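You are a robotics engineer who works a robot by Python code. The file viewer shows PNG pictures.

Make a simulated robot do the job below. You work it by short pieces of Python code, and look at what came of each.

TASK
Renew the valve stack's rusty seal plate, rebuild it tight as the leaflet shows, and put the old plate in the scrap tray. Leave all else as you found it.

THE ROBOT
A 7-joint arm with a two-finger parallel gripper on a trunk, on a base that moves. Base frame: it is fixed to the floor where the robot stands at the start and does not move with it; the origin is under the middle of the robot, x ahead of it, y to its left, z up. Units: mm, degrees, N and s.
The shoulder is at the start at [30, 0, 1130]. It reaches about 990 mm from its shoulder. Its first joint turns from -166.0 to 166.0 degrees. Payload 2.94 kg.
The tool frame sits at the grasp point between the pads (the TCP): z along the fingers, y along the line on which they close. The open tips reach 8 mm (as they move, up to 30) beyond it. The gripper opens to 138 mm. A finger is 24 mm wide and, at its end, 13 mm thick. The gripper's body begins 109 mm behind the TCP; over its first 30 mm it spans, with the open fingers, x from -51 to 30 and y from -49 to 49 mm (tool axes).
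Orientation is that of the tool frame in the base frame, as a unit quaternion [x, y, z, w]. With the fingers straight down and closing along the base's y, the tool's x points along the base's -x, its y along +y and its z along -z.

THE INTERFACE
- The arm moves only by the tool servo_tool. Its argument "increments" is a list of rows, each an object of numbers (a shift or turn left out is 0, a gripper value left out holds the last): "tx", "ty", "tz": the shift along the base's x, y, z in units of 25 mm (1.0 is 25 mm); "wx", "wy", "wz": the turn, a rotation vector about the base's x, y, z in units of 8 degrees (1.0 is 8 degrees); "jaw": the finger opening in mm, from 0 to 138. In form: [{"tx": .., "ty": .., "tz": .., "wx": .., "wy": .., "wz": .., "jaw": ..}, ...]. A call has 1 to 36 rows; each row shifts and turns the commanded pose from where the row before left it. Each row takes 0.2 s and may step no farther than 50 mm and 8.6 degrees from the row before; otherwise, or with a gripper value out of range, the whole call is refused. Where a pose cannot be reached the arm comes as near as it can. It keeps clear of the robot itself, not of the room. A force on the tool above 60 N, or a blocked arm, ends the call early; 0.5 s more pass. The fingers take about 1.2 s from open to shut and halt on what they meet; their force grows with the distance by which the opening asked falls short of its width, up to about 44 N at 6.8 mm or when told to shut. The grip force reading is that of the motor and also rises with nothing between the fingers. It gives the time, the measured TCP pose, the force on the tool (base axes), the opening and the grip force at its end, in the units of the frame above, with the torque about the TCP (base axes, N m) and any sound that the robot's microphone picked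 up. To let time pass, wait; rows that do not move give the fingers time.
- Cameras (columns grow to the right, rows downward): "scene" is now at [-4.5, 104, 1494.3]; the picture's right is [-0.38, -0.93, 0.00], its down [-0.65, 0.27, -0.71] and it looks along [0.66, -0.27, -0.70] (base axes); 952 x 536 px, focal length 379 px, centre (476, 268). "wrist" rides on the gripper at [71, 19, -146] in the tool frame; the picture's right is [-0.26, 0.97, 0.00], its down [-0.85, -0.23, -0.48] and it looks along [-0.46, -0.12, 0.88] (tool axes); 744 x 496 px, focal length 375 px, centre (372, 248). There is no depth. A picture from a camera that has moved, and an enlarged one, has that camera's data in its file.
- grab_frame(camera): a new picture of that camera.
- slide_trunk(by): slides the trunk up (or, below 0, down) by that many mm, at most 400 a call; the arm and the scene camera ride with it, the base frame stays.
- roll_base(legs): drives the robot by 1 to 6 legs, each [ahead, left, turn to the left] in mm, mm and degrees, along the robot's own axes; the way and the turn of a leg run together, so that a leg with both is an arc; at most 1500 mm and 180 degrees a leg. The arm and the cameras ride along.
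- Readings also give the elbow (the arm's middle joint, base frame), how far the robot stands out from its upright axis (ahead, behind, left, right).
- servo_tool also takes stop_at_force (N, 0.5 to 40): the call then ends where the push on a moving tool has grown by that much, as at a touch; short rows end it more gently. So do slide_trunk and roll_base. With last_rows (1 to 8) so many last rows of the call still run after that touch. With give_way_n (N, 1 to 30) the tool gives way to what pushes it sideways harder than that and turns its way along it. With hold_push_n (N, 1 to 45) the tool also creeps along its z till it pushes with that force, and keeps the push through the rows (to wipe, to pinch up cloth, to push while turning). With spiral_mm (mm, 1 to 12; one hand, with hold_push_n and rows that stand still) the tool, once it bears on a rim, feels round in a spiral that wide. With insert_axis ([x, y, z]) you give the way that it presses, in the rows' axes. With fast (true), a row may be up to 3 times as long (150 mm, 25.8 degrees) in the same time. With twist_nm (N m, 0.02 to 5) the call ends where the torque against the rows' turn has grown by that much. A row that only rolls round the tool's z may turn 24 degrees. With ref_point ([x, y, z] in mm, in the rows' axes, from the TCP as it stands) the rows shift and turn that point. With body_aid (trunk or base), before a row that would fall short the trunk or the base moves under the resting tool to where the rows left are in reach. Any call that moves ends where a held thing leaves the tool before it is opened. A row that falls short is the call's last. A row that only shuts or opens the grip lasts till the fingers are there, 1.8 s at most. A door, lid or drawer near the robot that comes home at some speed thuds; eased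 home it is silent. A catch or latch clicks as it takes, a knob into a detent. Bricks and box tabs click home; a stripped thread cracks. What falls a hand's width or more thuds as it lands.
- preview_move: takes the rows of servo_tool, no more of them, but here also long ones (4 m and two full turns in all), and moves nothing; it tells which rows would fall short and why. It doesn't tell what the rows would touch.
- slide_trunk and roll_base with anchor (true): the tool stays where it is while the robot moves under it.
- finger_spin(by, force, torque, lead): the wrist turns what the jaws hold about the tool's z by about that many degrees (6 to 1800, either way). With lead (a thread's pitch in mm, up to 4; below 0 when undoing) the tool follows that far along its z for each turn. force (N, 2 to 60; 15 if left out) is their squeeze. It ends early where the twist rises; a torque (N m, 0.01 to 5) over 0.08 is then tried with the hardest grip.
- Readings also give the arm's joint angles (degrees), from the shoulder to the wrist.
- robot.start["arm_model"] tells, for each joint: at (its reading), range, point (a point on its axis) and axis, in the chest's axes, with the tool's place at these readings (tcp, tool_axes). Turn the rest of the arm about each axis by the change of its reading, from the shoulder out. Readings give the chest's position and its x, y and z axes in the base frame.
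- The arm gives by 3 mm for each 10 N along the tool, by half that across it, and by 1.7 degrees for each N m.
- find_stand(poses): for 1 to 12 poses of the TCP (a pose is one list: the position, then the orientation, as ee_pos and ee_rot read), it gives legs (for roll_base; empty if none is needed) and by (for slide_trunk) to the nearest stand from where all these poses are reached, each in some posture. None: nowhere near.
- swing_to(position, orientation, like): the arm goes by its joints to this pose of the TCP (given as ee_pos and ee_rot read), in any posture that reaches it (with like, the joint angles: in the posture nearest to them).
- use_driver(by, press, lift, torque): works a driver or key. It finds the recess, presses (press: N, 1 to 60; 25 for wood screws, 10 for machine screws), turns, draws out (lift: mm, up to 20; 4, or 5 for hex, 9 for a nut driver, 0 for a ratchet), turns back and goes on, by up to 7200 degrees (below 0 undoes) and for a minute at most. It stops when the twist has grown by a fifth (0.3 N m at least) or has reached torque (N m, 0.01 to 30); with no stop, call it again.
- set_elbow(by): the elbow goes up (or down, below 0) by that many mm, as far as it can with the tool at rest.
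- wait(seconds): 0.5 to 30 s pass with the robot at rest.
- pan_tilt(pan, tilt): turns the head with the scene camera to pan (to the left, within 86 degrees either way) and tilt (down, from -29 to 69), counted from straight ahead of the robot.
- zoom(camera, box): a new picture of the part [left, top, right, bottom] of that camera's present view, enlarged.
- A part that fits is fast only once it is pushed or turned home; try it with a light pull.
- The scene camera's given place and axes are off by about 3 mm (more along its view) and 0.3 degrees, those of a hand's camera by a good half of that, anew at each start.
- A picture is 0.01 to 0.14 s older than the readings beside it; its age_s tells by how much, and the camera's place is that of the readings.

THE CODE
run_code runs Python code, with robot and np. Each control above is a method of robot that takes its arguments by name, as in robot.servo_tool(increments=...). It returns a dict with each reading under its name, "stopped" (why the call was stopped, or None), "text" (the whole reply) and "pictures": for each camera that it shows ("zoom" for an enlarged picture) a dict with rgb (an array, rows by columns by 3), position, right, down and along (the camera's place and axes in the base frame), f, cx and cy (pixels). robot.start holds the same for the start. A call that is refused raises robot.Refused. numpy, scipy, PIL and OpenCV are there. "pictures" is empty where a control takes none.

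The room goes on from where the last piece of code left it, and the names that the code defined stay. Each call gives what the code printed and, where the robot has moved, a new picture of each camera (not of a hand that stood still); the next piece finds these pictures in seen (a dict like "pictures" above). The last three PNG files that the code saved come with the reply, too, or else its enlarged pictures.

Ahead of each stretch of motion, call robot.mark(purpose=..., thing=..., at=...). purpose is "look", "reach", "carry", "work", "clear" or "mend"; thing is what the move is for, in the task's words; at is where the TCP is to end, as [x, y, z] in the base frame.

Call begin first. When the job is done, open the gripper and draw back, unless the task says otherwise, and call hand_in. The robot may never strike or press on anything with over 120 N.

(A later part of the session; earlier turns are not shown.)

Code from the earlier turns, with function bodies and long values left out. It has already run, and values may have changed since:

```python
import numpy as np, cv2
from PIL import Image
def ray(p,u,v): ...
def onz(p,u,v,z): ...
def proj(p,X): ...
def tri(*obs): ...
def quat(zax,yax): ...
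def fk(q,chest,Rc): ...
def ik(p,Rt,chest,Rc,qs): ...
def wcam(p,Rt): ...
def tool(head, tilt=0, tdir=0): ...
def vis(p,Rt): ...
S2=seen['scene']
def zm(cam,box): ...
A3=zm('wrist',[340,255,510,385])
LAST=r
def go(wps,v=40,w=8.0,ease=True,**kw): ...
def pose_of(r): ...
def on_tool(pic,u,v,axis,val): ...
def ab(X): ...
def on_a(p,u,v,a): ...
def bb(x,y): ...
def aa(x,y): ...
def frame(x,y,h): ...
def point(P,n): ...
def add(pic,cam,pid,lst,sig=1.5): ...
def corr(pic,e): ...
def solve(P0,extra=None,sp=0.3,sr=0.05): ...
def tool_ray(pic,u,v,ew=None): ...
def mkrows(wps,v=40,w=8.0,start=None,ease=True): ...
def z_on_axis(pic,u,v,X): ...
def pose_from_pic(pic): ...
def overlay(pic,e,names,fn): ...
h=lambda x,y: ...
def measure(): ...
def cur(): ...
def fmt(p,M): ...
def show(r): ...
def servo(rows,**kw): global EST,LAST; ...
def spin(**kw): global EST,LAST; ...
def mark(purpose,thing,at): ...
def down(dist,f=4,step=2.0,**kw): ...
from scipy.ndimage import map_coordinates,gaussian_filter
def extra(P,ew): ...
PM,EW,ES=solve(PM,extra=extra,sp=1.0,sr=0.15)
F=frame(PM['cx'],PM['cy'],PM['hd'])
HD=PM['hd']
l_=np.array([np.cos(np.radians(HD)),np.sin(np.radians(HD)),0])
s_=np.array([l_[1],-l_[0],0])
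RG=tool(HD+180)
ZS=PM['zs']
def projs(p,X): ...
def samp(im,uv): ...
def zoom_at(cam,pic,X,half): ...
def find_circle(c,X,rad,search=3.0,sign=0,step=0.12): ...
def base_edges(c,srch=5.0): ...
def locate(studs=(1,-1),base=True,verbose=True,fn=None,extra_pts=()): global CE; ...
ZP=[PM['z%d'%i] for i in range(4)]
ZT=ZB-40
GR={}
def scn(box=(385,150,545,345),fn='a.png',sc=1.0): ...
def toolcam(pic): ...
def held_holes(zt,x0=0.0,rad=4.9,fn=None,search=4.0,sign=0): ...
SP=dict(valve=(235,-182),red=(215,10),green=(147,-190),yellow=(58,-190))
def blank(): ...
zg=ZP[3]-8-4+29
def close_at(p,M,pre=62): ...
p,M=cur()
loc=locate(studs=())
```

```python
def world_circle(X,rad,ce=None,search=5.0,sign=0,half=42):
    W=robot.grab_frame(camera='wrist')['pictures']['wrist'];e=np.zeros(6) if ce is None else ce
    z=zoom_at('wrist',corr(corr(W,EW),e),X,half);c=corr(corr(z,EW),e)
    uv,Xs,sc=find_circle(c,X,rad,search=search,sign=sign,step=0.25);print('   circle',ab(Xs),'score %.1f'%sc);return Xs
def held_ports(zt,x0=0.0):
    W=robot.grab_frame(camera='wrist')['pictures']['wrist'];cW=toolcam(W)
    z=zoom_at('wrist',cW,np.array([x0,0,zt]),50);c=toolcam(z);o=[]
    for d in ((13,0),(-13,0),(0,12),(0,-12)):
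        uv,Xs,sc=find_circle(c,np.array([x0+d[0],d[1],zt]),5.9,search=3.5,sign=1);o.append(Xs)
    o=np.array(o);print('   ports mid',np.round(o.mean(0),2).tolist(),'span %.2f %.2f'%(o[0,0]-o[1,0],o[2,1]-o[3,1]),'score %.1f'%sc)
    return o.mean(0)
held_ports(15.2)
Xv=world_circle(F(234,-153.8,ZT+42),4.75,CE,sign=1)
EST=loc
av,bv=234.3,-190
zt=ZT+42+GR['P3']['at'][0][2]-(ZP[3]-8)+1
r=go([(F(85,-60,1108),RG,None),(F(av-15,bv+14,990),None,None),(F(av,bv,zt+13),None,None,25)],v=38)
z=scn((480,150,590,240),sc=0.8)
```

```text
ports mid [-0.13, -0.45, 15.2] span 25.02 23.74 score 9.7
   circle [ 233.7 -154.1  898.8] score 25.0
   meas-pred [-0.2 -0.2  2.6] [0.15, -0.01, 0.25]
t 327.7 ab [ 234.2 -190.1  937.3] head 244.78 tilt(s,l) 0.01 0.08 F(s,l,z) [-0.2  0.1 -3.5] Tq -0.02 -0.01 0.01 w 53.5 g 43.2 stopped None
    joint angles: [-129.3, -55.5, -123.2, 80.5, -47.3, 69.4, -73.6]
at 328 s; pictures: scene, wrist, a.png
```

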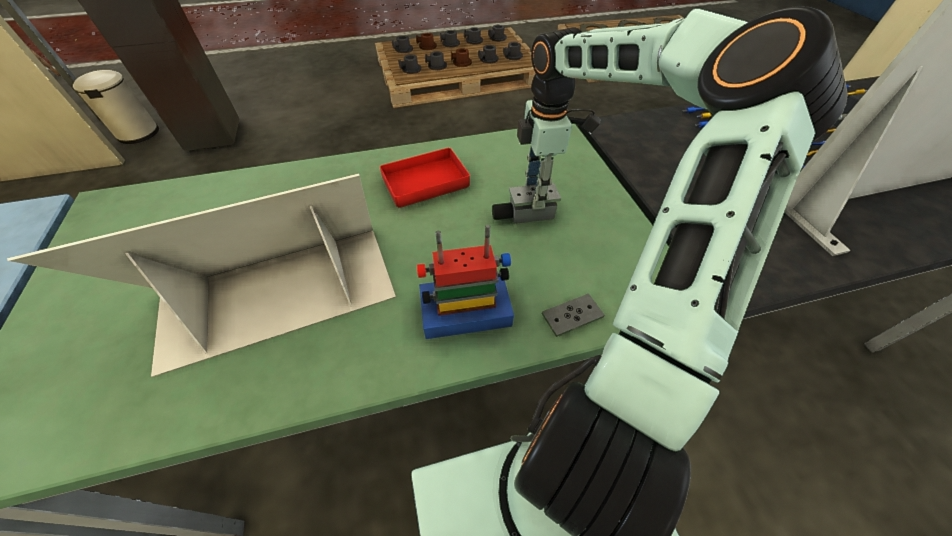

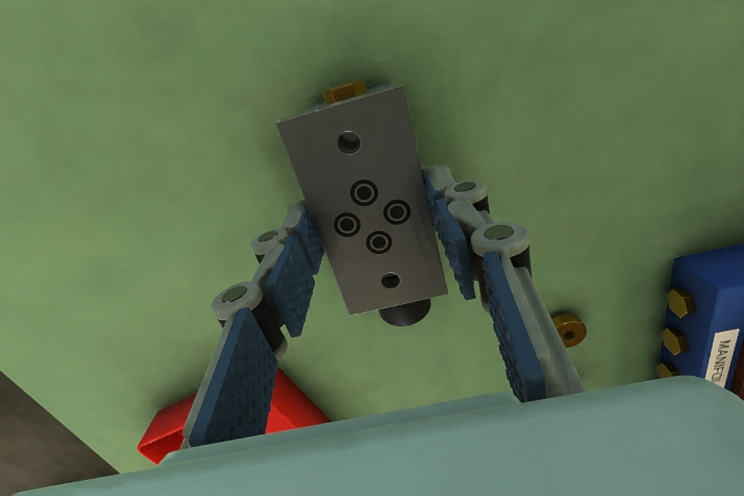

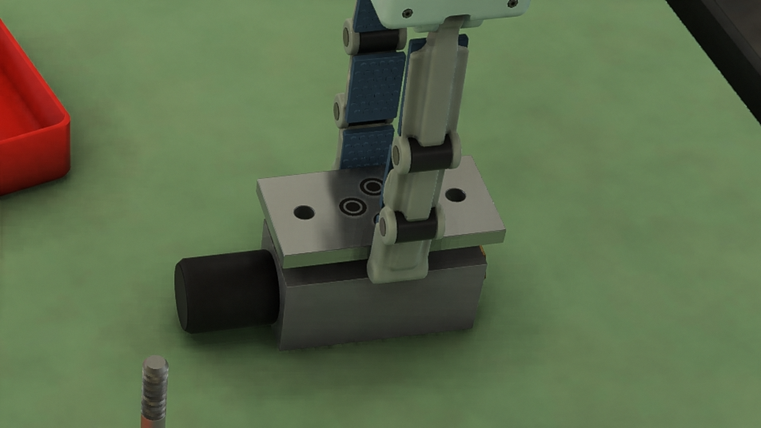

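```python
W=seen['wrist'];z=zoom_at('wrist',toolcam(W),np.array([0,0,15.2]),50);c=toolcam(z)
# rectified top view in the tool frame
def rect(c,zt,x0,x1,y0,y1,ppm=12):
    xs=np.arange(x0,x1,1/ppm);ys=np.arange(y0,y1,1/ppm)
    X=np.array([[x,y,zt] for x in xs for y in ys]);uv=projs(c,X).reshape(len(xs),len(ys),2).astype(np.float32)
    return cv2.remap(c['rgb'],uv[...,0],uv[...,1],cv2.INTER_LINEAR)
im=rect(c,15.2,-22,22,-22,22)
g=gaussian_filter(im.astype(float).mean(2),1);cx_=int(22*12)
print(np.round(g[cx_+13*12,cx_-84:cx_+85:4]).tolist())
Image.fromarray(np.clip(im*1.8,0,255).astype(np.uint8)).save('a.png')
r=down(22,f=3.5,step=2.5)
GR['P3']['put']=cur()
```

```text
[59.0, 57.0, 17.0, 18.0, 18.0, 18.0, 18.0, 22.0, 61.0, 64.0, 61.0, 17.0, 20.0, 19.0, 19.0, 19.0, 19.0, 18.0, 19.0, 18.0, 19.0, 20.0, 20.0, 19.0, 19.0, 20.0, 20.0, 20.0, 21.0, 20.0, 16.0, 59.0, 64.0, 61.0, 23.0, 19.0, 20.0, 20.0, 20.0, 18.0, 59.0, 63.0, 65.0]
t 329.8 ab [ 232.5 -190.8  923.5] head 244.86 tilt(s,l) 0.03 0.17 F(s,l,z) [-0.3  0.5 -2. ] Tq -0.07 -0.04 0.05 w 53.5 g 43.0 stopped stopped in row 8: the force on the tool changed by as much as was asked; the commanded pose now lies on the row's line, as far along as the tool got
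    joint angles: [-129.2, -56.6, -123.7, 81.4, -48.4, 67.9, -73.0]
    stopped in row 8: the force on the tool changed by as much as was asked; the commanded pose now lies on the row's line, as far along as the tool got
at 330 s; pictures: scene, wrist, a.png
```

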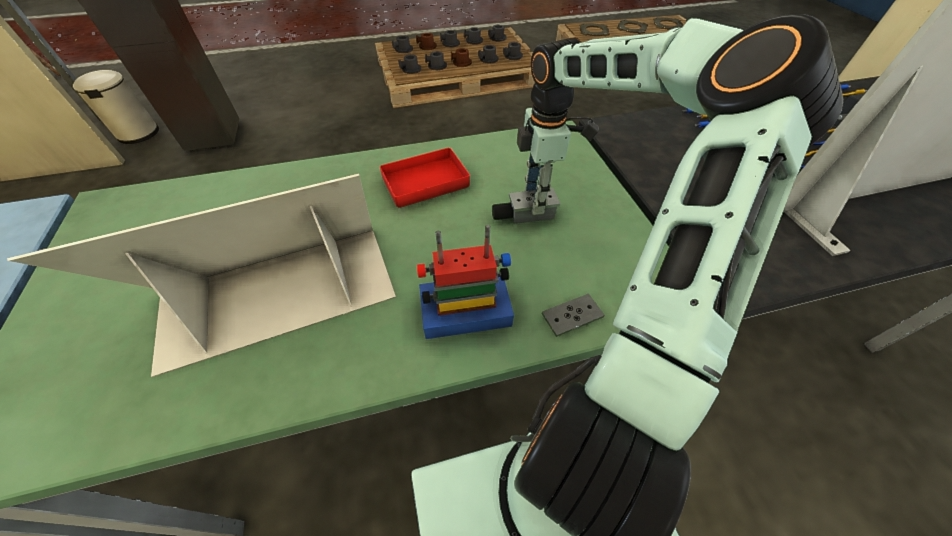

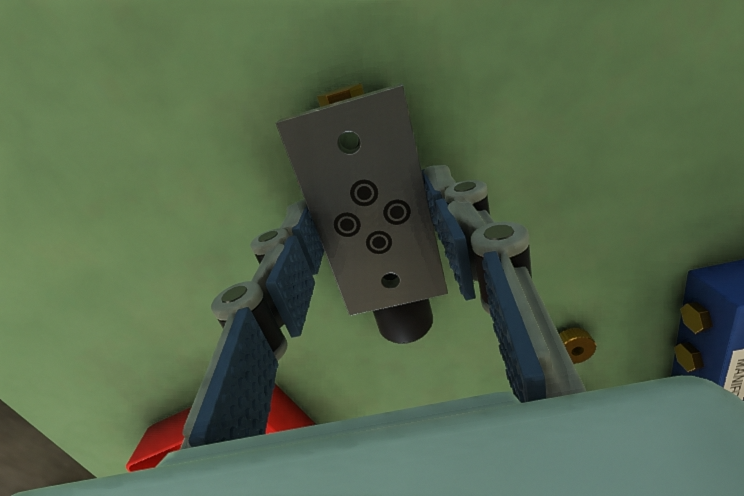

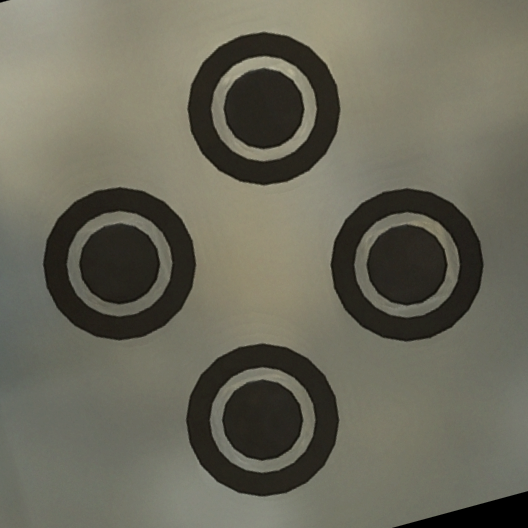

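```python
def held_ports(zt,x0=0.0,search=3.5):
    W=robot.grab_frame(camera='wrist')['pictures']['wrist'];cW=toolcam(W)
    z=zoom_at('wrist',cW,np.array([x0,0,zt]),50);c=toolcam(z);o=[];scs=[]
    for d in ((13,0),(-13,0),(0,12),(0,-12)):
        uv,Xs,sc=find_circle(c,np.array([x0+d[0],d[1],zt]),6.3,search=search,sign=1);o.append(Xs);scs.append(sc)
    o=np.array(o);print('   ports mid',np.round(o.mean(0),2).tolist(),'span %.2f %.2f'%(o[0,0]-o[1,0],o[2,1]-o[3,1]),'score %.1f'%min(scs))
    return o.mean(0)
p,M=cur()
mark('clear','top seal plate',p+[0,0,30])
servo([dict(jaw=70)])
zg=1019
mark('reach','red module',F(0,0,zg))
r=go([(p+[0,0,30],None,70,20),(F(95,-50,1085),RG,70),(F(0,0,1112),RG,70),(F(0,0,zg),RG,70,28)])
loc=locate(fn='a.png')
```

```text
meas-pred [0.2 0.  0.2] [-0.05, -0.03, -0.01]
t 330.3 ab [ 232.6 -190.7  923.6] head 244.86 tilt(s,l) 0.05 0.15 F(s,l,z) [-0.3  0.2 -0.7] Tq -0.00 -0.02 0.02 w 69.8 g 0.2 stopped None
    joint angles: [-129.3, -56.6, -123.7, 81.3, -48.4, 67.9, -73.0]
   meas-pred [0.6 1.5 0.2] [-0.08, 0.13, -0.22]
t 333.8 ab [   0.3    0.8 1019.1] head 244.55 tilt(s,l) -0.07 -0.04 F(s,l,z) [-0.1 -0.   0.3] Tq 0.01 0.00 -0.03 w 69.8 g 0.1 stopped None
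    joint angles: [-106.2, -16.1, -92.2, 126.9, -19.9, 54.4, -58.4]
   stud 1 off [-0.   1.3] score 8.1
   stud -1 off [-0.2  0.6] score 9.4
   pic pose  ab [   0.5    1.4 1018.6] head 244.38 tilt(s,l) -0.12 -0.09
   base only ab [   0.8    1.1 1017.8] head 244.38 tilt(s,l) -0.12 -0.09
   located   ab [   0.8    1.1 1017.8] head 244.43 tilt(s,l) -0.15 -0.11 {'R': (42, -0.04), 'L': (6, -0.01), 'rear': (48, 0.02), 'front': (16, 0.09)} [0.05, -0.03, -0.06, 0.03]
at 334 s; pictures: scene, wrist, a.png
```

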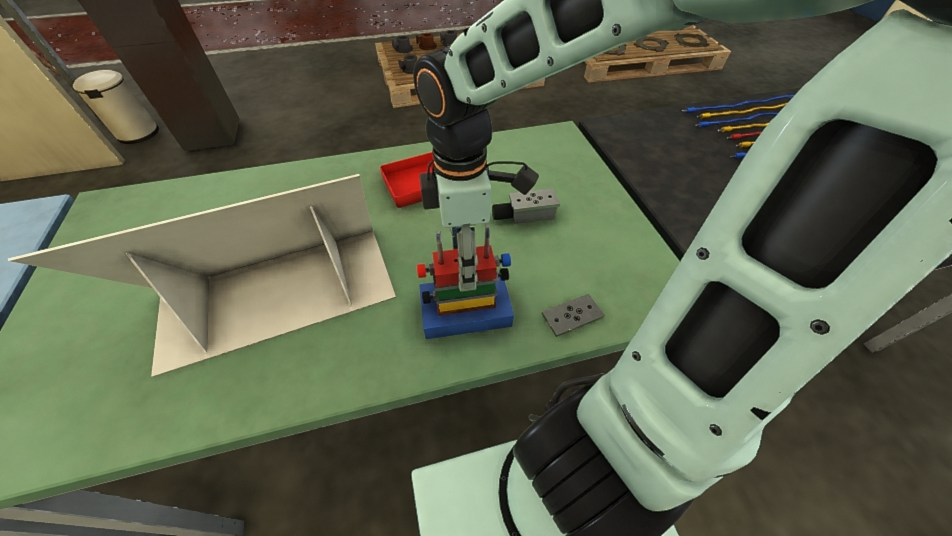

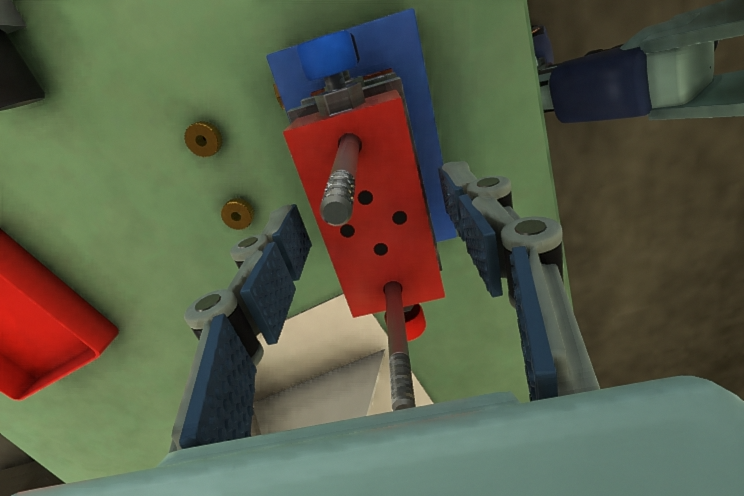

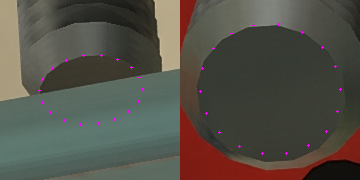

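```python
def take_off(name,label,pg,Mg,bottom,dest,pre=58):
    global EST
    r=close_at(pg,Mg,pre)
    loc=locate(studs=(-1,),verbose=False);EST=loc;print('   grip',fmt(*loc))
    GR[name]=dict(at=loc,bottom=bottom)
    p,M=cur()
    assert 44<r['width']<56, 'no grip'
    mark('carry',label,dest)
    r=go([(p+[0,0,ZS+9-bottom],None,None,15)],give_way_n=3)
    loc=locate(studs=(),verbose=False);EST=loc;print('   top',fmt(*loc))
    return r
EST=loc
r=take_off('red','red module, off the studs to the table',F(0,0,1018),RG,ZP[2],F(*SP['red'],ZT+1018-ZP[2]))
GR['red']['holes']=held_holes(GR['red']['at'][0][2]-(ZP[3]-8),rad=4.75,sign=1,fn='a.png')
if not r['stopped'] and cur()[0][2]>1122:
    zt=ZT+1+GR['red']['at'][0][2]-ZP[2]
    r=go([(F(85,4,1124),RG,None),(F(200,10,990),None,None),(F(*SP['red'],zt+8),None,None,28)],v=38)
    r=down(16,f=7,step=2.5)
    GR['red']['put']=cur()
```

```text
meas-pred [ 0.  -0.5  1.9] [-0.14, 0.26, 0.13]
t 334.9 ab [   0.    -0.3 1018.9] head 244.72 tilt(s,l) -0.13 -0.07 F(s,l,z) [-0.6  0.3  0.5] Tq -0.03 -0.01 0.02 w 48.1 g 43.1 stopped None
    joint angles: [-105.6, -16.2, -91.7, 126.9, -20.0, 54.7, -58.9]
   grip ab [   0.    -0.1 1018.5] head 244.76 tilt(s,l) -0.25 -0.16
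t 337.2 ab [   0.2   -0.8 1128. ] head 244.79 tilt(s,l) -0.32 -0.06 F(s,l,z) [ 0.1  0.  -8.8] Tq -0.02 -0.01 0.00 w 48.1 g 43.2 stopped None
    joint angles: [-85.7, -19.3, -66.5, 115.3, -18.3, 73.8, -58.8]
   top ab [   0.8   -0.7 1126.2] head 244.77 tilt(s,l) -0.31 -0.04
   hole 1 [35.91, 0.2, 7.21] score 20.8
   hole -1 [-35.82, 0.0, 7.21] score 24.8
   spacing 71.73 mid [0.04, 0.1, 7.21] | by spacing mid [-0.41, -0.02, 8.2] yaw 0.16
   meas-pred [-0.4 -1.6  1.4] [-0.16, -0.37, 0.18]
t 340.4 ab [214.8   9.2 904.1] head 244.75 tilt(s,l) 0.19 -0.08 F(s,l,z) [-0.   0.5 -8.2] Tq -0.01 -0.04 -0.02 w 48.1 g 42.3 stopped None
    joint angles: [-145.5, -56.3, -121.2, 89.7, -52.3, 64.4, -47.9]
t 342.3 ab [213.9   9.4 896.1] head 244.89 tilt(s,l) 0.35 -0.12 F(s,l,z) [-1.2 -0.2 -8.2] Tq 0.01 0.04 -0.05 w 48.1 g 42.9 stopped stopped in row 7: the force on the tool changed by as much as was asked; the commanded pose now lies on the row's line, as far along as the tool got
    joint angles: [-145.9, -57.1, -121.7, 89.7, -53.0, 63.9, -47.4]
    stopped in row 7: the force on the tool changed by as much as was asked; the commanded pose now lies on the row's line, as far along as the tool got
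at 342 s; pictures: scene, wrist, a.png
```

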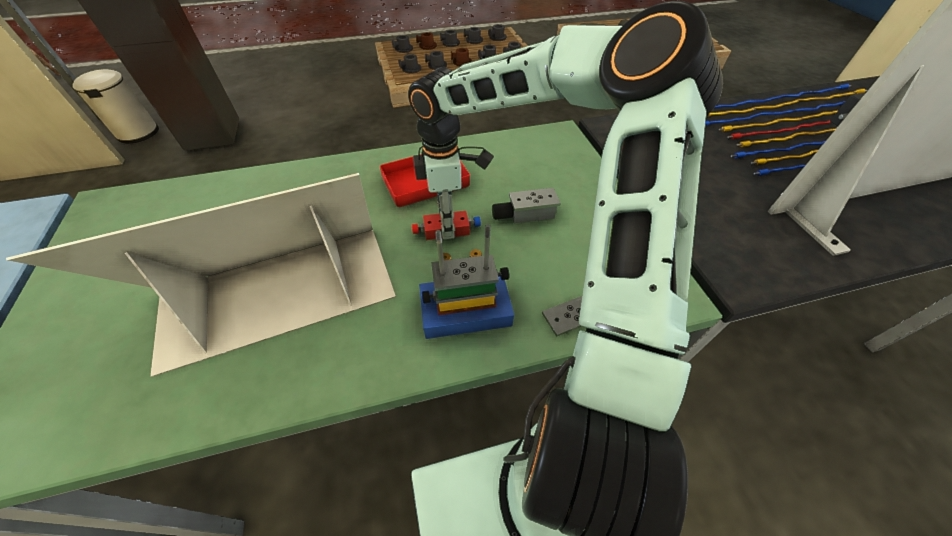

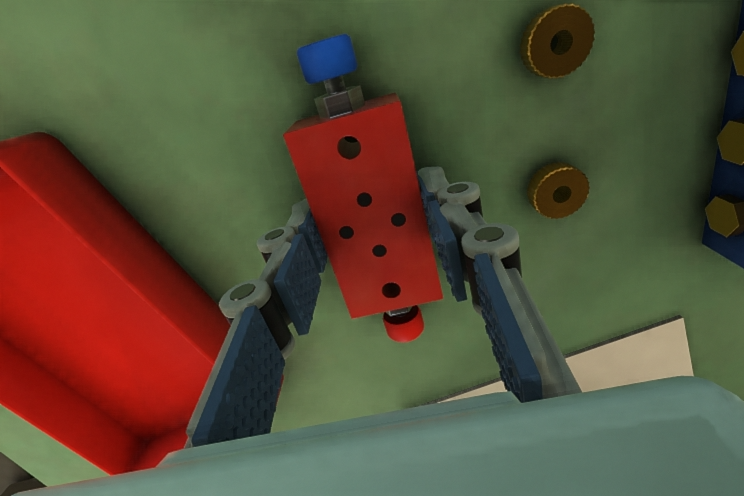

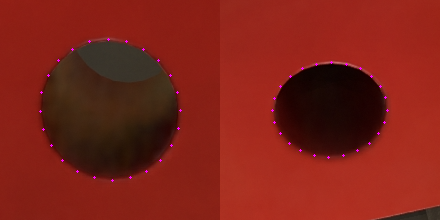

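```python
def release(label,jaw=70,dz=1.5):
    p,M=cur();mark('clear',label,p+[0,0,35])
    return servo(([dict(tz=-dz/25)] if dz else [])+[dict(jaw=jaw)])
release('red module')
p,M=cur()
zg=ZP[2]-8-6+29
mark('reach','second seal plate',F(0,0,zg))
r=go([(p+[0,0,40],None,70,22),(F(100,4,1050),RG,70),(F(45,0,1062),RG,70),(F(0,0,1050),RG,70),(F(0,0,zg),RG,70,25)])
loc=locate(studs=(-1,),fn='a.png')
```

```text
meas-pred [ 0.5 -0.6 -0.9] [-0.07, 0.03, -0.0]
t 343.7 ab [214.2   9.1 894.2] head 244.88 tilt(s,l) 0.33 -0.16 F(s,l,z) [ 0.   0.1 -0.8] Tq -0.01 0.00 0.01 w 70.5 g 0.1 stopped None
    joint angles: [-146.0, -57.4, -121.8, 89.6, -53.2, 63.7, -47.3]
   meas-pred [-0.3  1.9 -0.7] [0.16, 0.23, -0.45]
t 346.7 ab [ -0.1   1.  995.6] head 244.43 tilt(s,l) -0.12 0.08 F(s,l,z) [ 0.4 -0.4  0.2] Tq 0.04 -0.00 0.01 w 70.5 g 0.1 stopped None
    joint angles: [-111.7, -28.5, -92.8, 129.0, -35.1, 55.3, -43.7]
   stud -1 off [-0.3  0.2] score 6.1
   pic pose  ab [ -0.3   1.7 995.1] head 244.18 tilt(s,l) -0.16 0.12
   base only ab [  0.5   2.2 993.7] head 244.20 tilt(s,l) -0.14 0.13
   located   ab [  0.4   2.2 993.7] head 244.21 tilt(s,l) -0.11 0.12 {'R': (23, -0.01), 'L': (6, -0.03), 'rear': (45, 0.02), 'front': (16, 0.04)} [0.0, -0.01]
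at 347 s; pictures: scene, wrist, a.png
```

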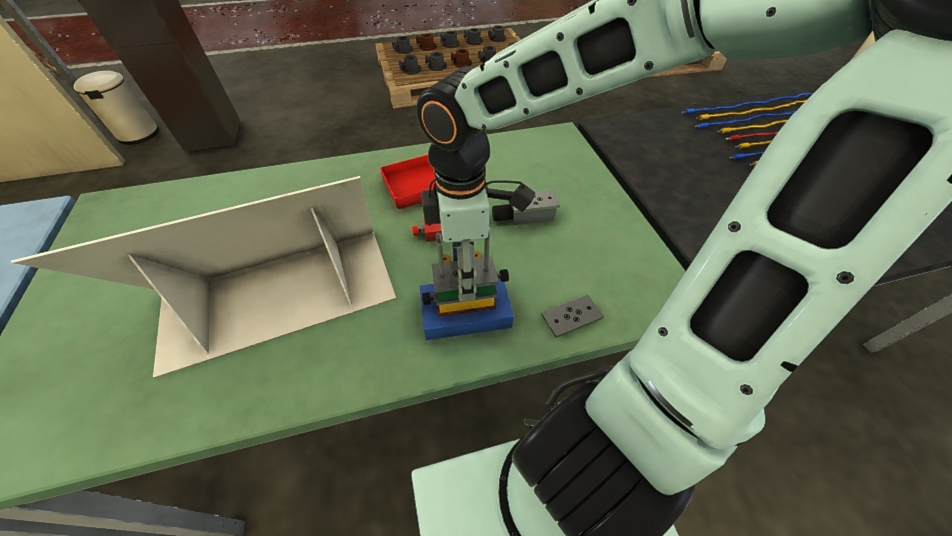

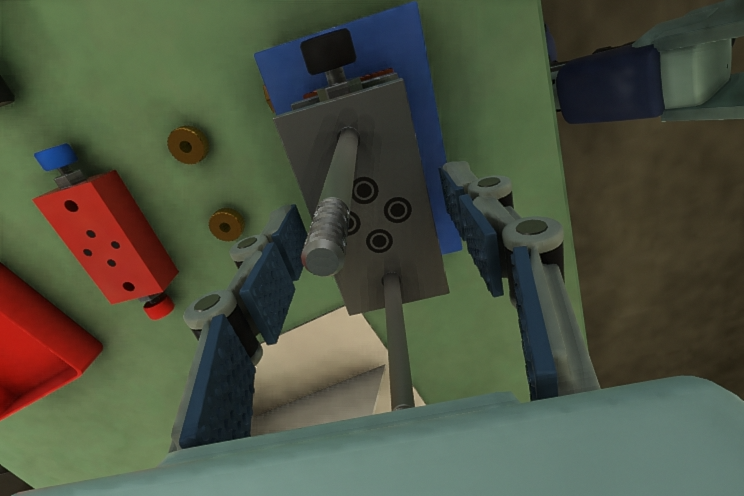

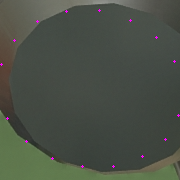

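```python
X1=world_circle(F(214,9.3-36,ZT+30),4.75,CE,sign=1);X2=world_circle(F(214,9.3+36,ZT+30),4.75,CE,sign=1)
ar,br=ab((X1+X2)/2)[:2]
EST=loc
r=take_off('P2','second seal plate, off the studs onto the red module',F(0,0,995),RG,ZP[2]-8,F(ar,br,ZT+30+995-ZP[2]+8),pre=62)
GR['P2']['holes']=held_ports(GR['P2']['at'][0][2]-ZP[2])
if not r['stopped'] and cur()[0][2]>1107:
    zt=ZT+1+30+GR['P2']['at'][0][2]-(ZP[2]-8)
    r=go([(F(85,4,1110),RG,None),(F(ar-14,br,990),None,None),(F(ar,br,zt+13),None,None,25)],v=38)
    r=down(22,f=3.5,step=2.5)
    GR['P2']['put']=cur();print(zt)
blank()
```

```text
circle [215.4 -25.8 886.8] score 25.0
   circle [215.4  46.6 886.8] score 25.0
   meas-pred [ 1.1 -0.1  2.3] [0.08, -0.24, 0.32]
t 347.7 ab [  0.6  -0.1 996.2] head 244.82 tilt(s,l) 0.12 0.04 F(s,l,z) [0.1 0.3 0.2] Tq 0.01 0.04 -0.05 w 53.7 g 43.2 stopped None
    joint angles: [-110.2, -28.3, -91.5, 129.3, -35.3, 55.2, -44.4]
   grip ab [  0.3  -0.4 995.8] head 244.90 tilt(s,l) 0.29 0.07
t 349.9 ab [   0.7   -1.1 1114.5] head 245.01 tilt(s,l) 0.25 0.14 F(s,l,z) [-0.5 -0.1 -3.7] Tq -0.00 0.03 0.01 w 53.7 g 42.9 stopped None
    joint angles: [-94.7, -27.8, -69.9, 118.1, -27.2, 73.8, -49.5]
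   top ab [   0.6   -1.2 1111.9] head 244.91 tilt(s,l) 0.25 0.12
   ports mid [-0.61, -0.19, 14.85] span 26.05 24.00 score 25.0
   meas-pred [ 0.2 -0.2 -0.2] [-0.06, 0.14, 0.29]
t 352.6 ab [215.5  10.3 923.5] head 244.80 tilt(s,l) -0.07 -0.03 F(s,l,z) [-0.1 -0.5 -3.2] Tq -0.00 -0.01 -0.01 w 53.7 g 43.0 stopped None
    joint angles: [-146.1, -55.6, -121.0, 88.1, -50.6, 66.2, -49.1]
t 354.7 ab [216.1  11.7 912.6] head 244.78 tilt(s,l) -0.09 0.00 F(s,l,z) [ 0.3 -0.1 -3.1] Tq 0.07 -0.02 0.01 w 53.7 g 43.5 stopped stopped in row 8: the force on the tool changed by as much as was asked; the commanded pose now lies on the row's line, as far along as the tool got
    joint angles: [-146.3, -56.6, -121.6, 88.6, -51.6, 65.0, -48.4]
    stopped in row 8: the force on the tool changed by as much as was asked; the commanded pose now lies on the row's line, as far along as the tool got
910.6368365383992
at 355 s; pictures: scene, wrist
```

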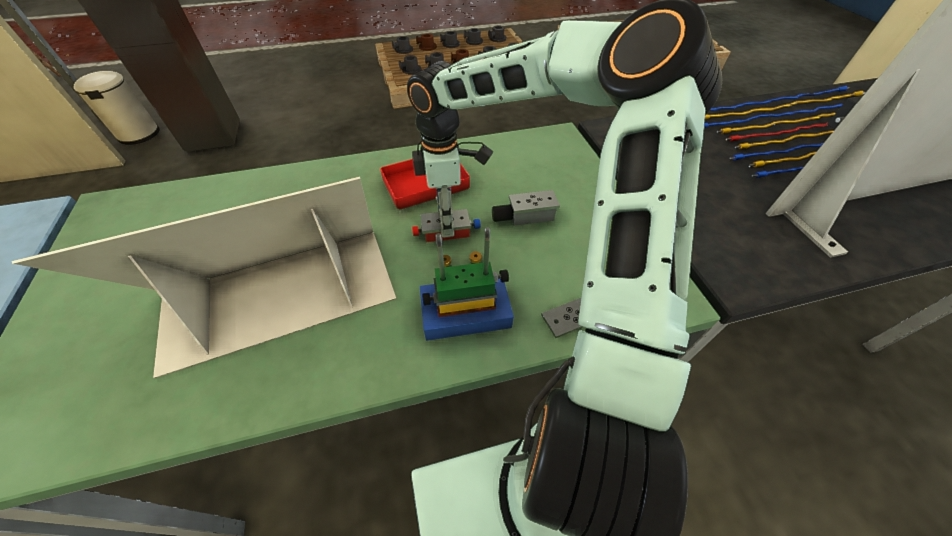

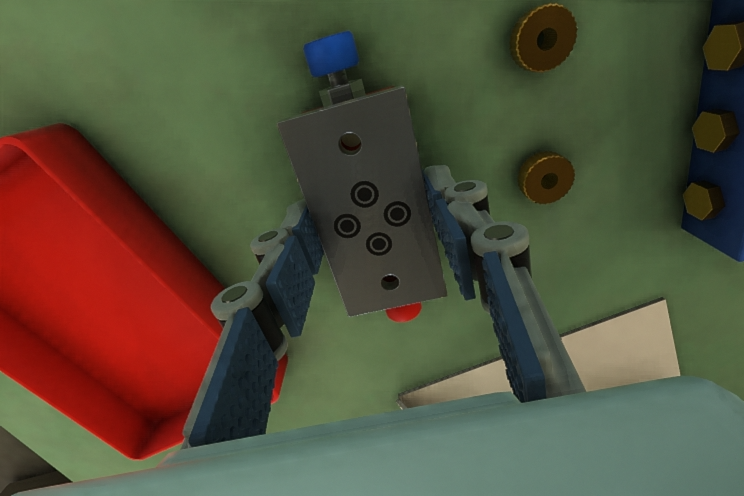

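```python
release('second seal plate',dz=0.8)
p,M=cur()
zg=985
mark('reach','green module',F(0,0,zg))
r=go([(p+[0,0,30],None,70,20),(F(105,3,1030),RG,70),(F(45,0,1045),RG,70),(F(0,0,1035),RG,70),(F(0,0,zg),RG,70,22)])
loc=locate(studs=())
z=scn((400,170,540,330),sc=0.9)
```

```text
meas-pred [-0.3 -0.4 -1.7] [-0.07, -0.04, 0.05]
t 355.4 ab [216.   11.5 910.9] head 244.80 tilt(s,l) -0.07 -0.03 F(s,l,z) [-0.5  0.4  0.2] Tq -0.05 0.03 0.01 w 69.8 g 0.0 stopped None
    joint angles: [-146.3, -56.7, -121.7, 88.6, -51.7, 64.9, -48.4]
   meas-pred [-1.5 -0.5 -1.3] [-0.06, 0.2, -0.32]
t 358.1 ab [ -0.8  -0.3 984.3] head 244.50 tilt(s,l) -0.10 -0.03 F(s,l,z) [ 0.5 -0.8 -0.2] Tq -0.00 0.05 0.02 w 69.8 g 0.1 stopped None
    joint angles: [-113.1, -28.4, -95.2, 130.3, -36.2, 53.1, -43.2]
   pic pose  ab [ -1.4  -0.4 983. ] head 244.30 tilt(s,l) -0.22 -0.07
   located   ab [ -1.8  -0.6 982.4] head 244.31 tilt(s,l) -0.23 -0.07 {'R': (26, 0.0), 'L': (8, 0.01), 'rear': (43, 0.02), 'front': (16, 0.02)} []
at 358 s; pictures: scene, wrist, a.png
```

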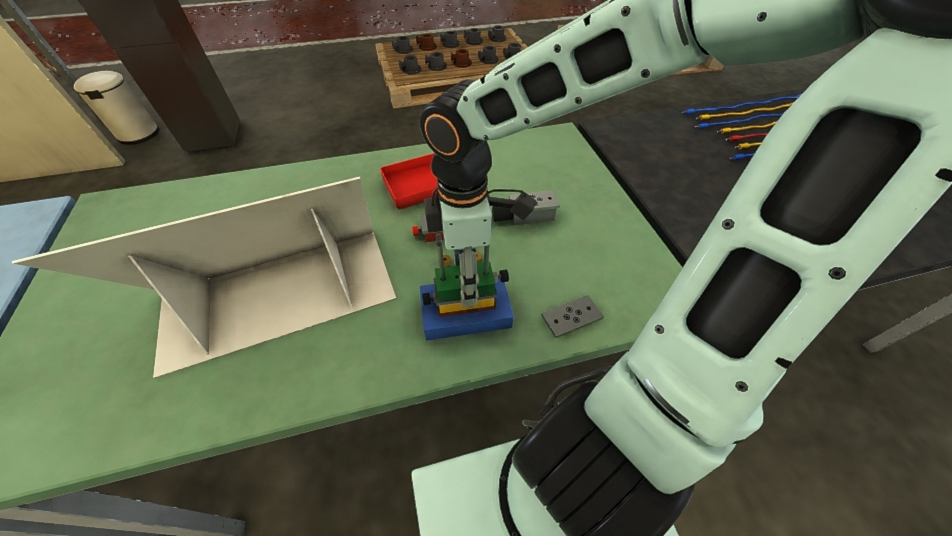

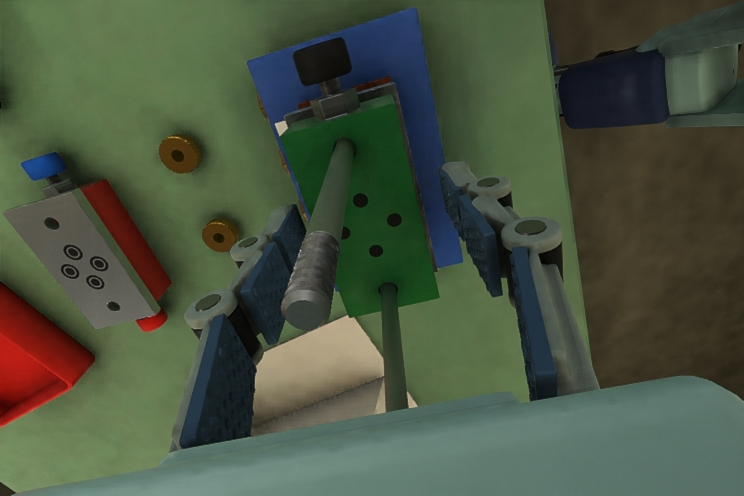

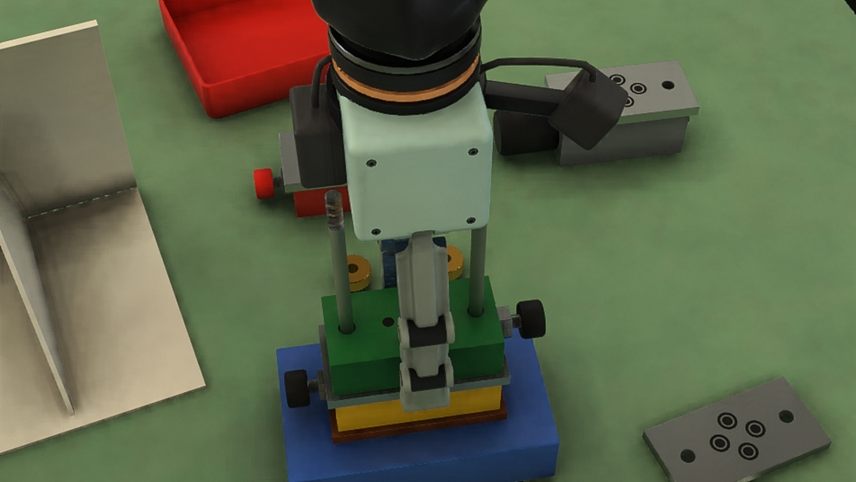

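```python
SP['green']=(141,-190);SP['yellow']=(54,-190)
def take_off(name,label,pg,Mg,bottom,dest,pre=58,locf=None):
    global EST
    locf=locf or (lambda: locate(studs=(),verbose=False))
    r=close_at(pg,Mg,pre)
    loc=locf();EST=loc;print('   grip',fmt(*loc))
    GR[name]=dict(at=loc,bottom=bottom)
    p,M=cur()
    assert 44<r['width']<56, 'no grip'
    mark('carry',label,dest)
    r=go([(p+[0,0,ZS+9-bottom],None,None,15)],give_way_n=3)
    loc=locf();EST=loc;print('   top',fmt(*loc))
    return r
EST=loc
r=take_off('green','green module, off the studs to the table',F(0,0,983),RG,ZP[1],F(*SP['green'],ZT+983-ZP[1]))
GR['green']['holes']=held_holes(GR['green']['at'][0][2]-(ZP[2]-8),rad=4.75,sign=1,fn='a.png')
if not r['stopped'] and cur()[0][2]>1125:
    zt=ZT+2+GR['green']['at'][0][2]-ZP[1]
    r=go([(F(70,-55,1127),RG,None),(F(135,-178,990),None,None),(F(*SP['green'],zt+7),None,None,28)],v=38)
    r=down(16,f=7,step=2.5)
    GR['green']['put']=cur();print(zt)
```

```text
meas-pred [ 0.7 -0.2  1.3] [-0.05, -0.01, 0.18]
t 359.2 ab [  0.4  -0.1 983.7] head 244.75 tilt(s,l) 0.00 -0.03 F(s,l,z) [-0.1 -0.3  0.4] Tq 0.09 0.20 0.01 w 48.3 g 42.7 stopped None
    joint angles: [-113.2, -28.4, -95.2, 130.1, -36.2, 53.3, -43.5]
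   grip ab [ -0.2   0.4 983.6] head 244.79 tilt(s,l) 0.02 -0.07
t 361.9 ab [   0.7   -0.1 1130.3] head 244.78 tilt(s,l) 0.65 -0.14 F(s,l,z) [-0.2 -0.8 -7.4] Tq 0.01 -0.02 0.00 w 48.3 g 43.0 stopped None
    joint angles: [-93.1, -27.3, -67.4, 116.3, -26.3, 75.9, -49.8]
   top ab [   1.     0.4 1128.4] head 244.73 tilt(s,l) 0.66 -0.13
   hole 1 [36.18, 0.06, 10.65] score 14.1
   hole -1 [-35.8, -0.06, 10.65] score 23.4
   spacing 71.98 mid [0.19, 0.0, 10.65] | by spacing mid [-0.02, -0.05, 11.12] yaw 0.10
   meas-pred [ 0.3 -1.7  1.8] [-0.11, -0.17, 0.14]
t 365.1 ab [ 141.1 -190.8  907.5] head 244.73 tilt(s,l) 0.09 -0.05 F(s,l,z) [-0.2 -0.9 -9.1] Tq -0.01 -0.02 -0.02 w 48.3 g 43.1 stopped None
    joint angles: [-114.5, -53.6, -115.1, 104.0, -56.1, 61.5, -63.2]
t 367.0 ab [ 141.3 -190.6  899. ] head 244.79 tilt(s,l) -0.10 -0.04 F(s,l,z) [ 0.8 -0.2 -7.4] Tq 0.03 0.04 0.00 w 48.3 g 43.5 stopped stopped in row 7: the force on the tool changed by as much as was asked; the commanded pose now lies on the row's line, as far along as the tool got
    joint angles: [-115.1, -54.6, -116.0, 104.0, -57.0, 60.9, -62.8]
    stopped in row 7: the force on the tool changed by as much as was asked; the commanded pose now lies on the row's line, as far along as the tool got
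899.5552103641111
at 367 s; pictures: scene, wrist, a.png
```

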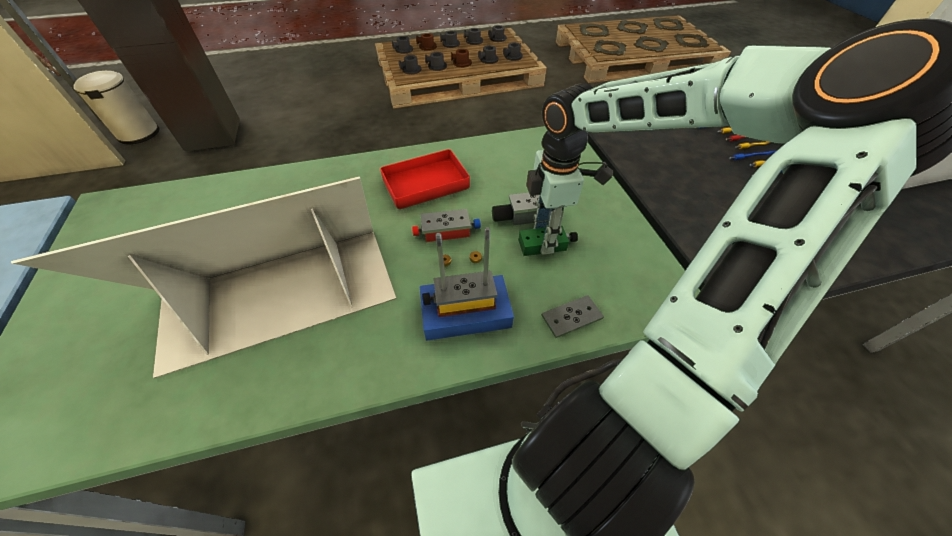

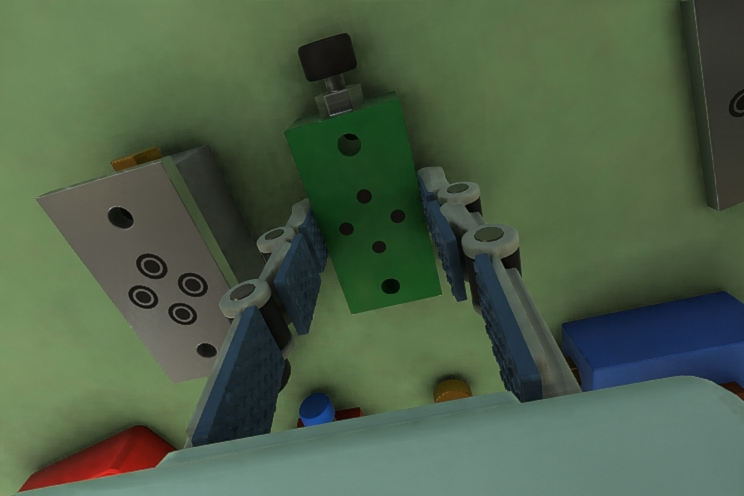

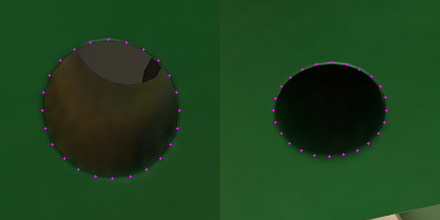

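```python
RT=tool(HD+180,45,HD)
release('green module',jaw=66)
p,M=cur()
pg=F(0,-12,951)
wps=[(p+[0,0,40],None,66,22),(F(75,-160,1010),tool(HD+180,24,HD),70),(F(0,-100,1025),RT,70),(F(0,-42,978),RT,70,30)]
rows=mkrows(wps);pv=robot.preview_move(increments=rows);print(pv['text'])
if 'every row' in pv['text']:
    mark('reach','third seal plate',pg)
    r=servo(rows)
    z=scn((400,170,620,345),sc=0.9)
```

```text
meas-pred [ 0.4  0.9 -0.7] [0.05, -0.02, -0.03]
t 367.9 ab [ 141.4 -190.1  897.1] head 244.78 tilt(s,l) -0.09 -0.01 F(s,l,z) [-0.1  0.   0.2] Tq -0.01 0.00 0.00 w 66.2 g 0.1 stopped None
    joint angles: [-115.3, -54.9, -116.2, 104.0, -57.2, 60.8, -62.6]
every row is in reach
   meas-pred [-2.1  0.4 -2.4] [-0.13, 0.03, -0.07]
t 370.7 ab [ -1.  -41.8 976.8] head 244.61 tilt(s,l) 0.01 40.47 F(s,l,z) [ 0.4 -0.1  0. ] Tq 0.01 0.00 0.03 w 70.4 g 0.0 stopped None
    joint angles: [-84.6, -67.6, -94.9, 128.0, -28.5, 53.5, -77.2]
at 371 s; pictures: scene, wrist, a.png
```

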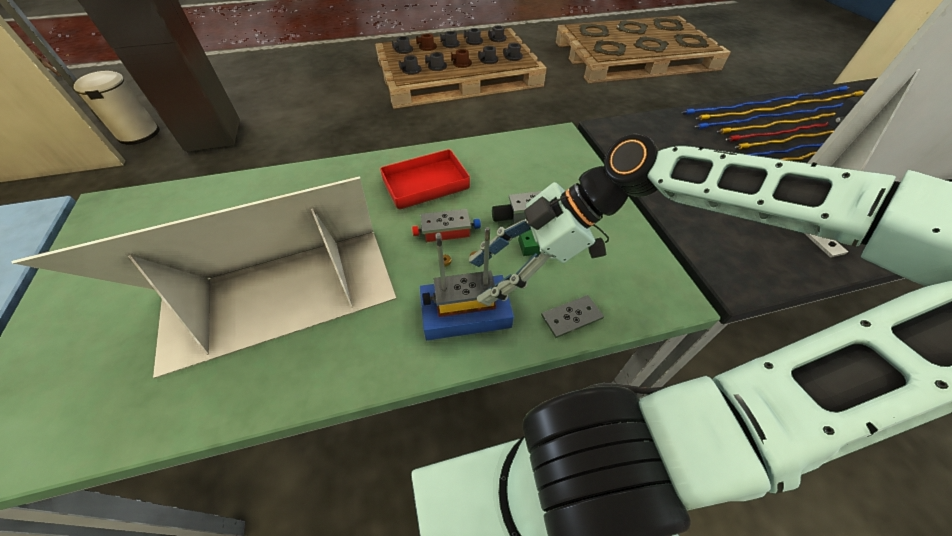

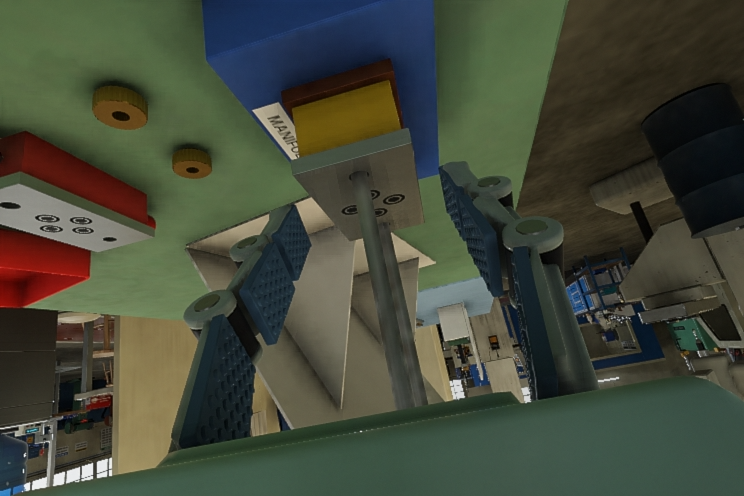

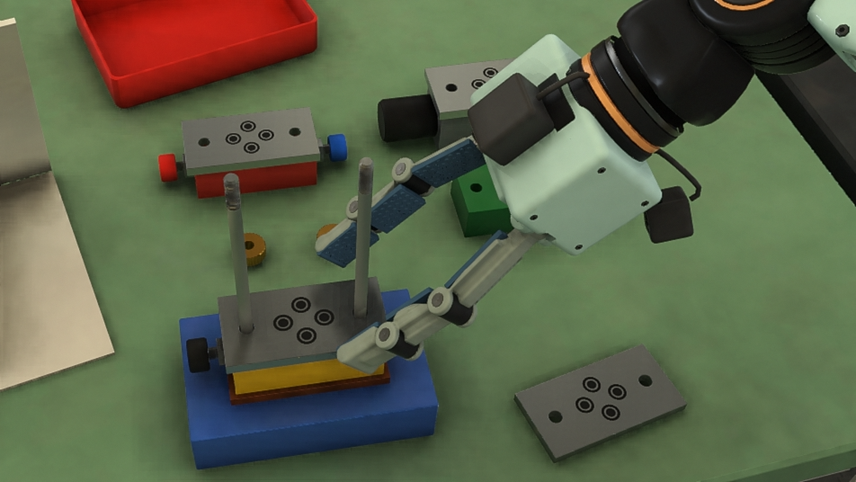

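```python
def fmt(p,M):
    z=M[:,2];y=M[:,1]
    return 'ab %s yaw %.2f roll %.2f pitch %.2f'%(ab(p),np.degrees(np.arctan2(-(y@l_),-(y@s_))),np.degrees(np.arcsin(y[2])),np.degrees(np.arctan2(z@l_,-z[2])))
def port_pts(zp,which=((12,0),(-12,0)),cen=(0,0),search=4.5):
    W=robot.grab_frame(camera='wrist')['pictures']['wrist'];cW=corr(W,EW)
    z=zoom_at('wrist',cW,F(*cen,zp),42);c=corr(z,EW);out=[]
    for a,b in which:
        X=F(cen[0]+a,cen[1]+b,zp);uv,Xs,sc=find_circle(c,X,6.3,search=search,sign=1);print('   port',ab(Xs)-ab(X),'%.1f'%sc);out.append((z,uv,X))
    return out
loc=locate(studs=())
loc=locate(studs=(),extra_pts=port_pts(ZP[1]))
print('elbow',LAST['elbow'],ab(np.array(LAST['elbow'])))
print('white board foot',[ab(onz(S2,*uv,ZT)) for uv in [(768,213),(845,252),(800,205)]],'table right edge',[ab(onz(S2,*uv,ZT)) for uv in [(720,320),(575,123)]])
ct=corr(A3,EW);cs2=corr(S2,ES)
print('tray rim',[ab(onz(ct,*uv,ZT+31)) for uv in [(99,262),(556,91),(650,327),(228,469)]],'foot',[ab(onz(ct,*uv,ZT)) for uv in [(103,207),(532,45)]])
blank()
```

```text
pic pose  ab [ -2.4 -42.  974.9] yaw -0.10 roll 0.02 pitch 44.82
   located   ab [ -1.7 -42.2 974.9] yaw -0.10 roll -0.00 pitch 44.80 {'R': (0, 0.0), 'L': (7, -0.0), 'rear': (69, -0.0), 'front': (16, -0.01)} []
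   port [-0.4  2.1  0. ] 16.8
   port [-0.8  1.9  0. ] 25.0
   pic pose  ab [ -2.4 -42.  974.9] yaw -0.10 roll 0.02 pitch 44.82
   base only ab [ -1.7 -42.2 974.9] yaw -0.10 roll -0.00 pitch 44.80
   located   ab [ -1.6 -44.  974.7] yaw -0.13 roll 0.01 pitch 45.14 {'R': (0, 0.0), 'L': (7, -0.27), 'rear': (69, -0.01), 'front': (16, -0.23)} [0.41, 0.03, -0.01, -0.0]
elbow [165.4, -240.6, 1265.9] [-294.9 -399.2 1265.9]
white board foot [array([ 152.8, -741.2,  856.8]), array([  15.6, -830. ,  856.8]), array([ 165.2, -834.7,  856.8])] table right edge [array([ -95.9, -468.6,  856.8]), array([ 595.4, -414. ,  856.8])]
tray rim [array([358.7, -63.3, 887.8]), array([307.2, 120.1, 887.8]), array([429.6, 153.5, 887.8]), array([481.3, -29.4, 887.8])] foot [array([355.2, -62.3, 856.8]), array([305.6, 118.2, 856.8])]
at 371 s; pictures: none, as the robot has not moved
```

```python
EST=(loc[0]+0.5*l_,loc[1])
r=go([(F(0,-12,951),RT,66)],v=16)
loc=locate(studs=());EST=loc
r=close_at(F(0,-12,951),RT,pre=61)
loc=locate(studs=());EST=loc
z=scn((410,200,570,330),sc=0.9)
```

```text
meas-pred [0.6 1.9 2.9] [-0.1, 0.09, -0.06]
t 371.8 ab [  0.3 -11.1 952.4] yaw -0.03 roll 0.05 pitch 44.95 F(s,l,z) [ 0.1 -0.4 -1.2] Tq -0.01 -0.00 -0.01 w 66.3 g 0.0 stopped None
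    joint angles: [-89.3, -67.7, -98.3, 130.4, -30.8, 46.9, -74.6]
   pic pose  ab [  0.4 -10.4 953.6] yaw -0.09 roll 0.11 pitch 44.87
   located   ab [  0.4 -11.4 953.1] yaw -0.05 roll 0.07 pitch 44.81 {'R': (0, 0.0), 'L': (3, 0.04), 'rear': (56, -0.01), 'front': (17, -0.03)} []
   meas-pred [-0.3  0.7  0.7] [0.15, -0.02, 0.21]
t 372.9 ab [ -0.1 -11.6 951.4] yaw 0.11 roll -0.01 pitch 45.08 F(s,l,z) [ 0.4 -0.4  0.5] Tq 0.12 0.09 -0.01 w 53.8 g 42.9 stopped None
    joint angles: [-89.2, -68.1, -98.6, 130.3, -31.0, 47.1, -75.1]
   pic pose  ab [ -0.3 -11.6 951. ] yaw 0.21 roll -0.04 pitch 45.14
   located   ab [ -0.2 -11.6 951.3] yaw 0.17 roll -0.03 pitch 45.14 {'R': (0, 0.0), 'L': (0, 0.0), 'rear': (55, 0.0), 'front': (17, -0.0)} []
at 373 s; pictures: scene, wrist, a.png
```

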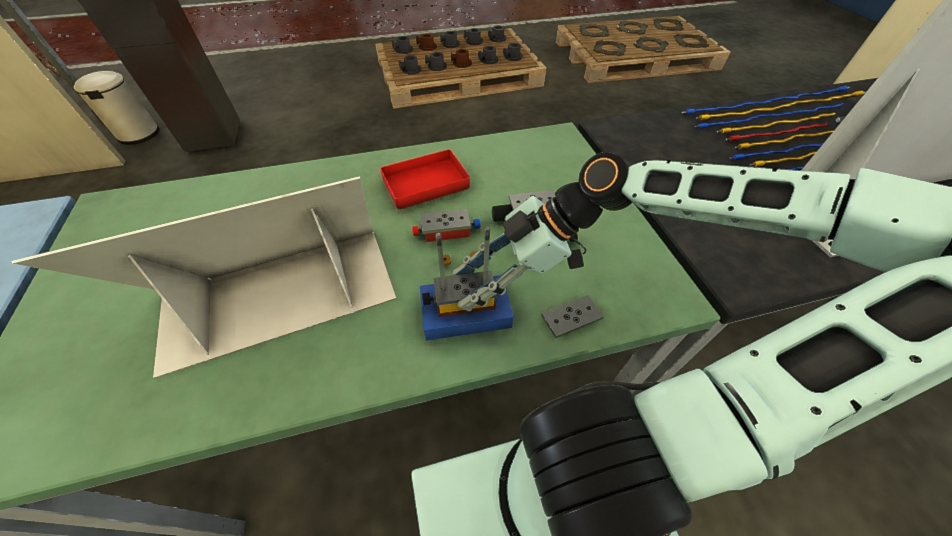

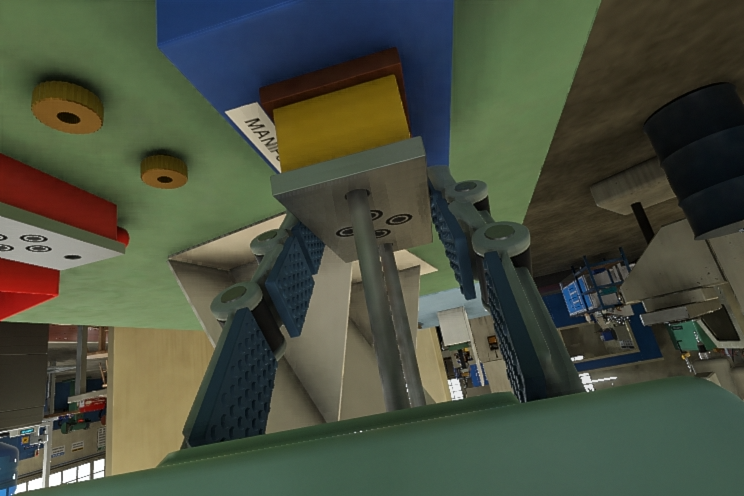

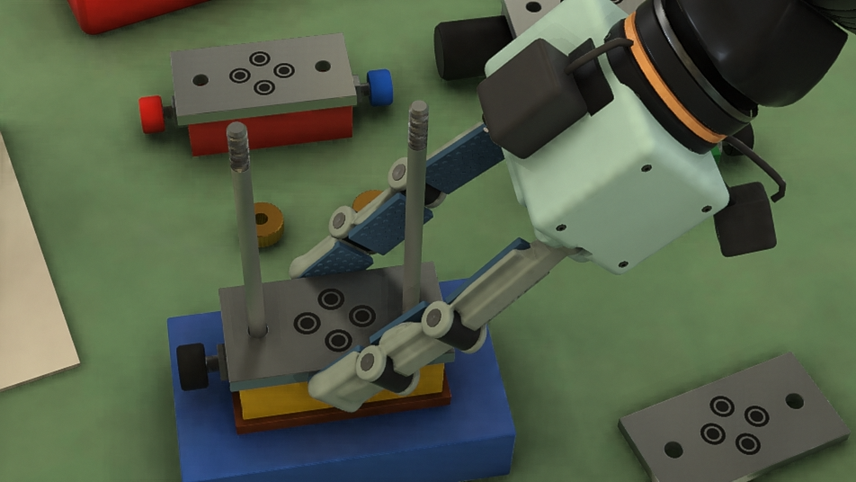

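```python
GR['P1']=dict(at=loc,bottom=ZP[1]-8)
p,M=cur()
mark('carry','third seal plate, off the studs onto the green module',F(141,-202,ZT+30+p[2]-ZP[1]+8))
r=go([(p+[0,0,ZS+9-(ZP[1]-8)],None,None,15)],give_way_n=3)
J1=zm('scene',[415,175,545,270])
J2=zm('wrist',[230,0,490,300])
```

```text
t 375.8 ab [   0.2  -11.3 1107.8] yaw -0.10 roll -0.64 pitch 43.91 F(s,l,z) [ 0.7  1.  -3.7] Tq -0.01 -0.00 -0.04 w 53.8 g 42.8 stopped None
    joint angles: [-82.6, -59.4, -75.5, 123.5, -16.7, 62.3, -68.7]
at 376 s; pictures: scene, wrist, 270_zoom.png, 271_zoom.png
```

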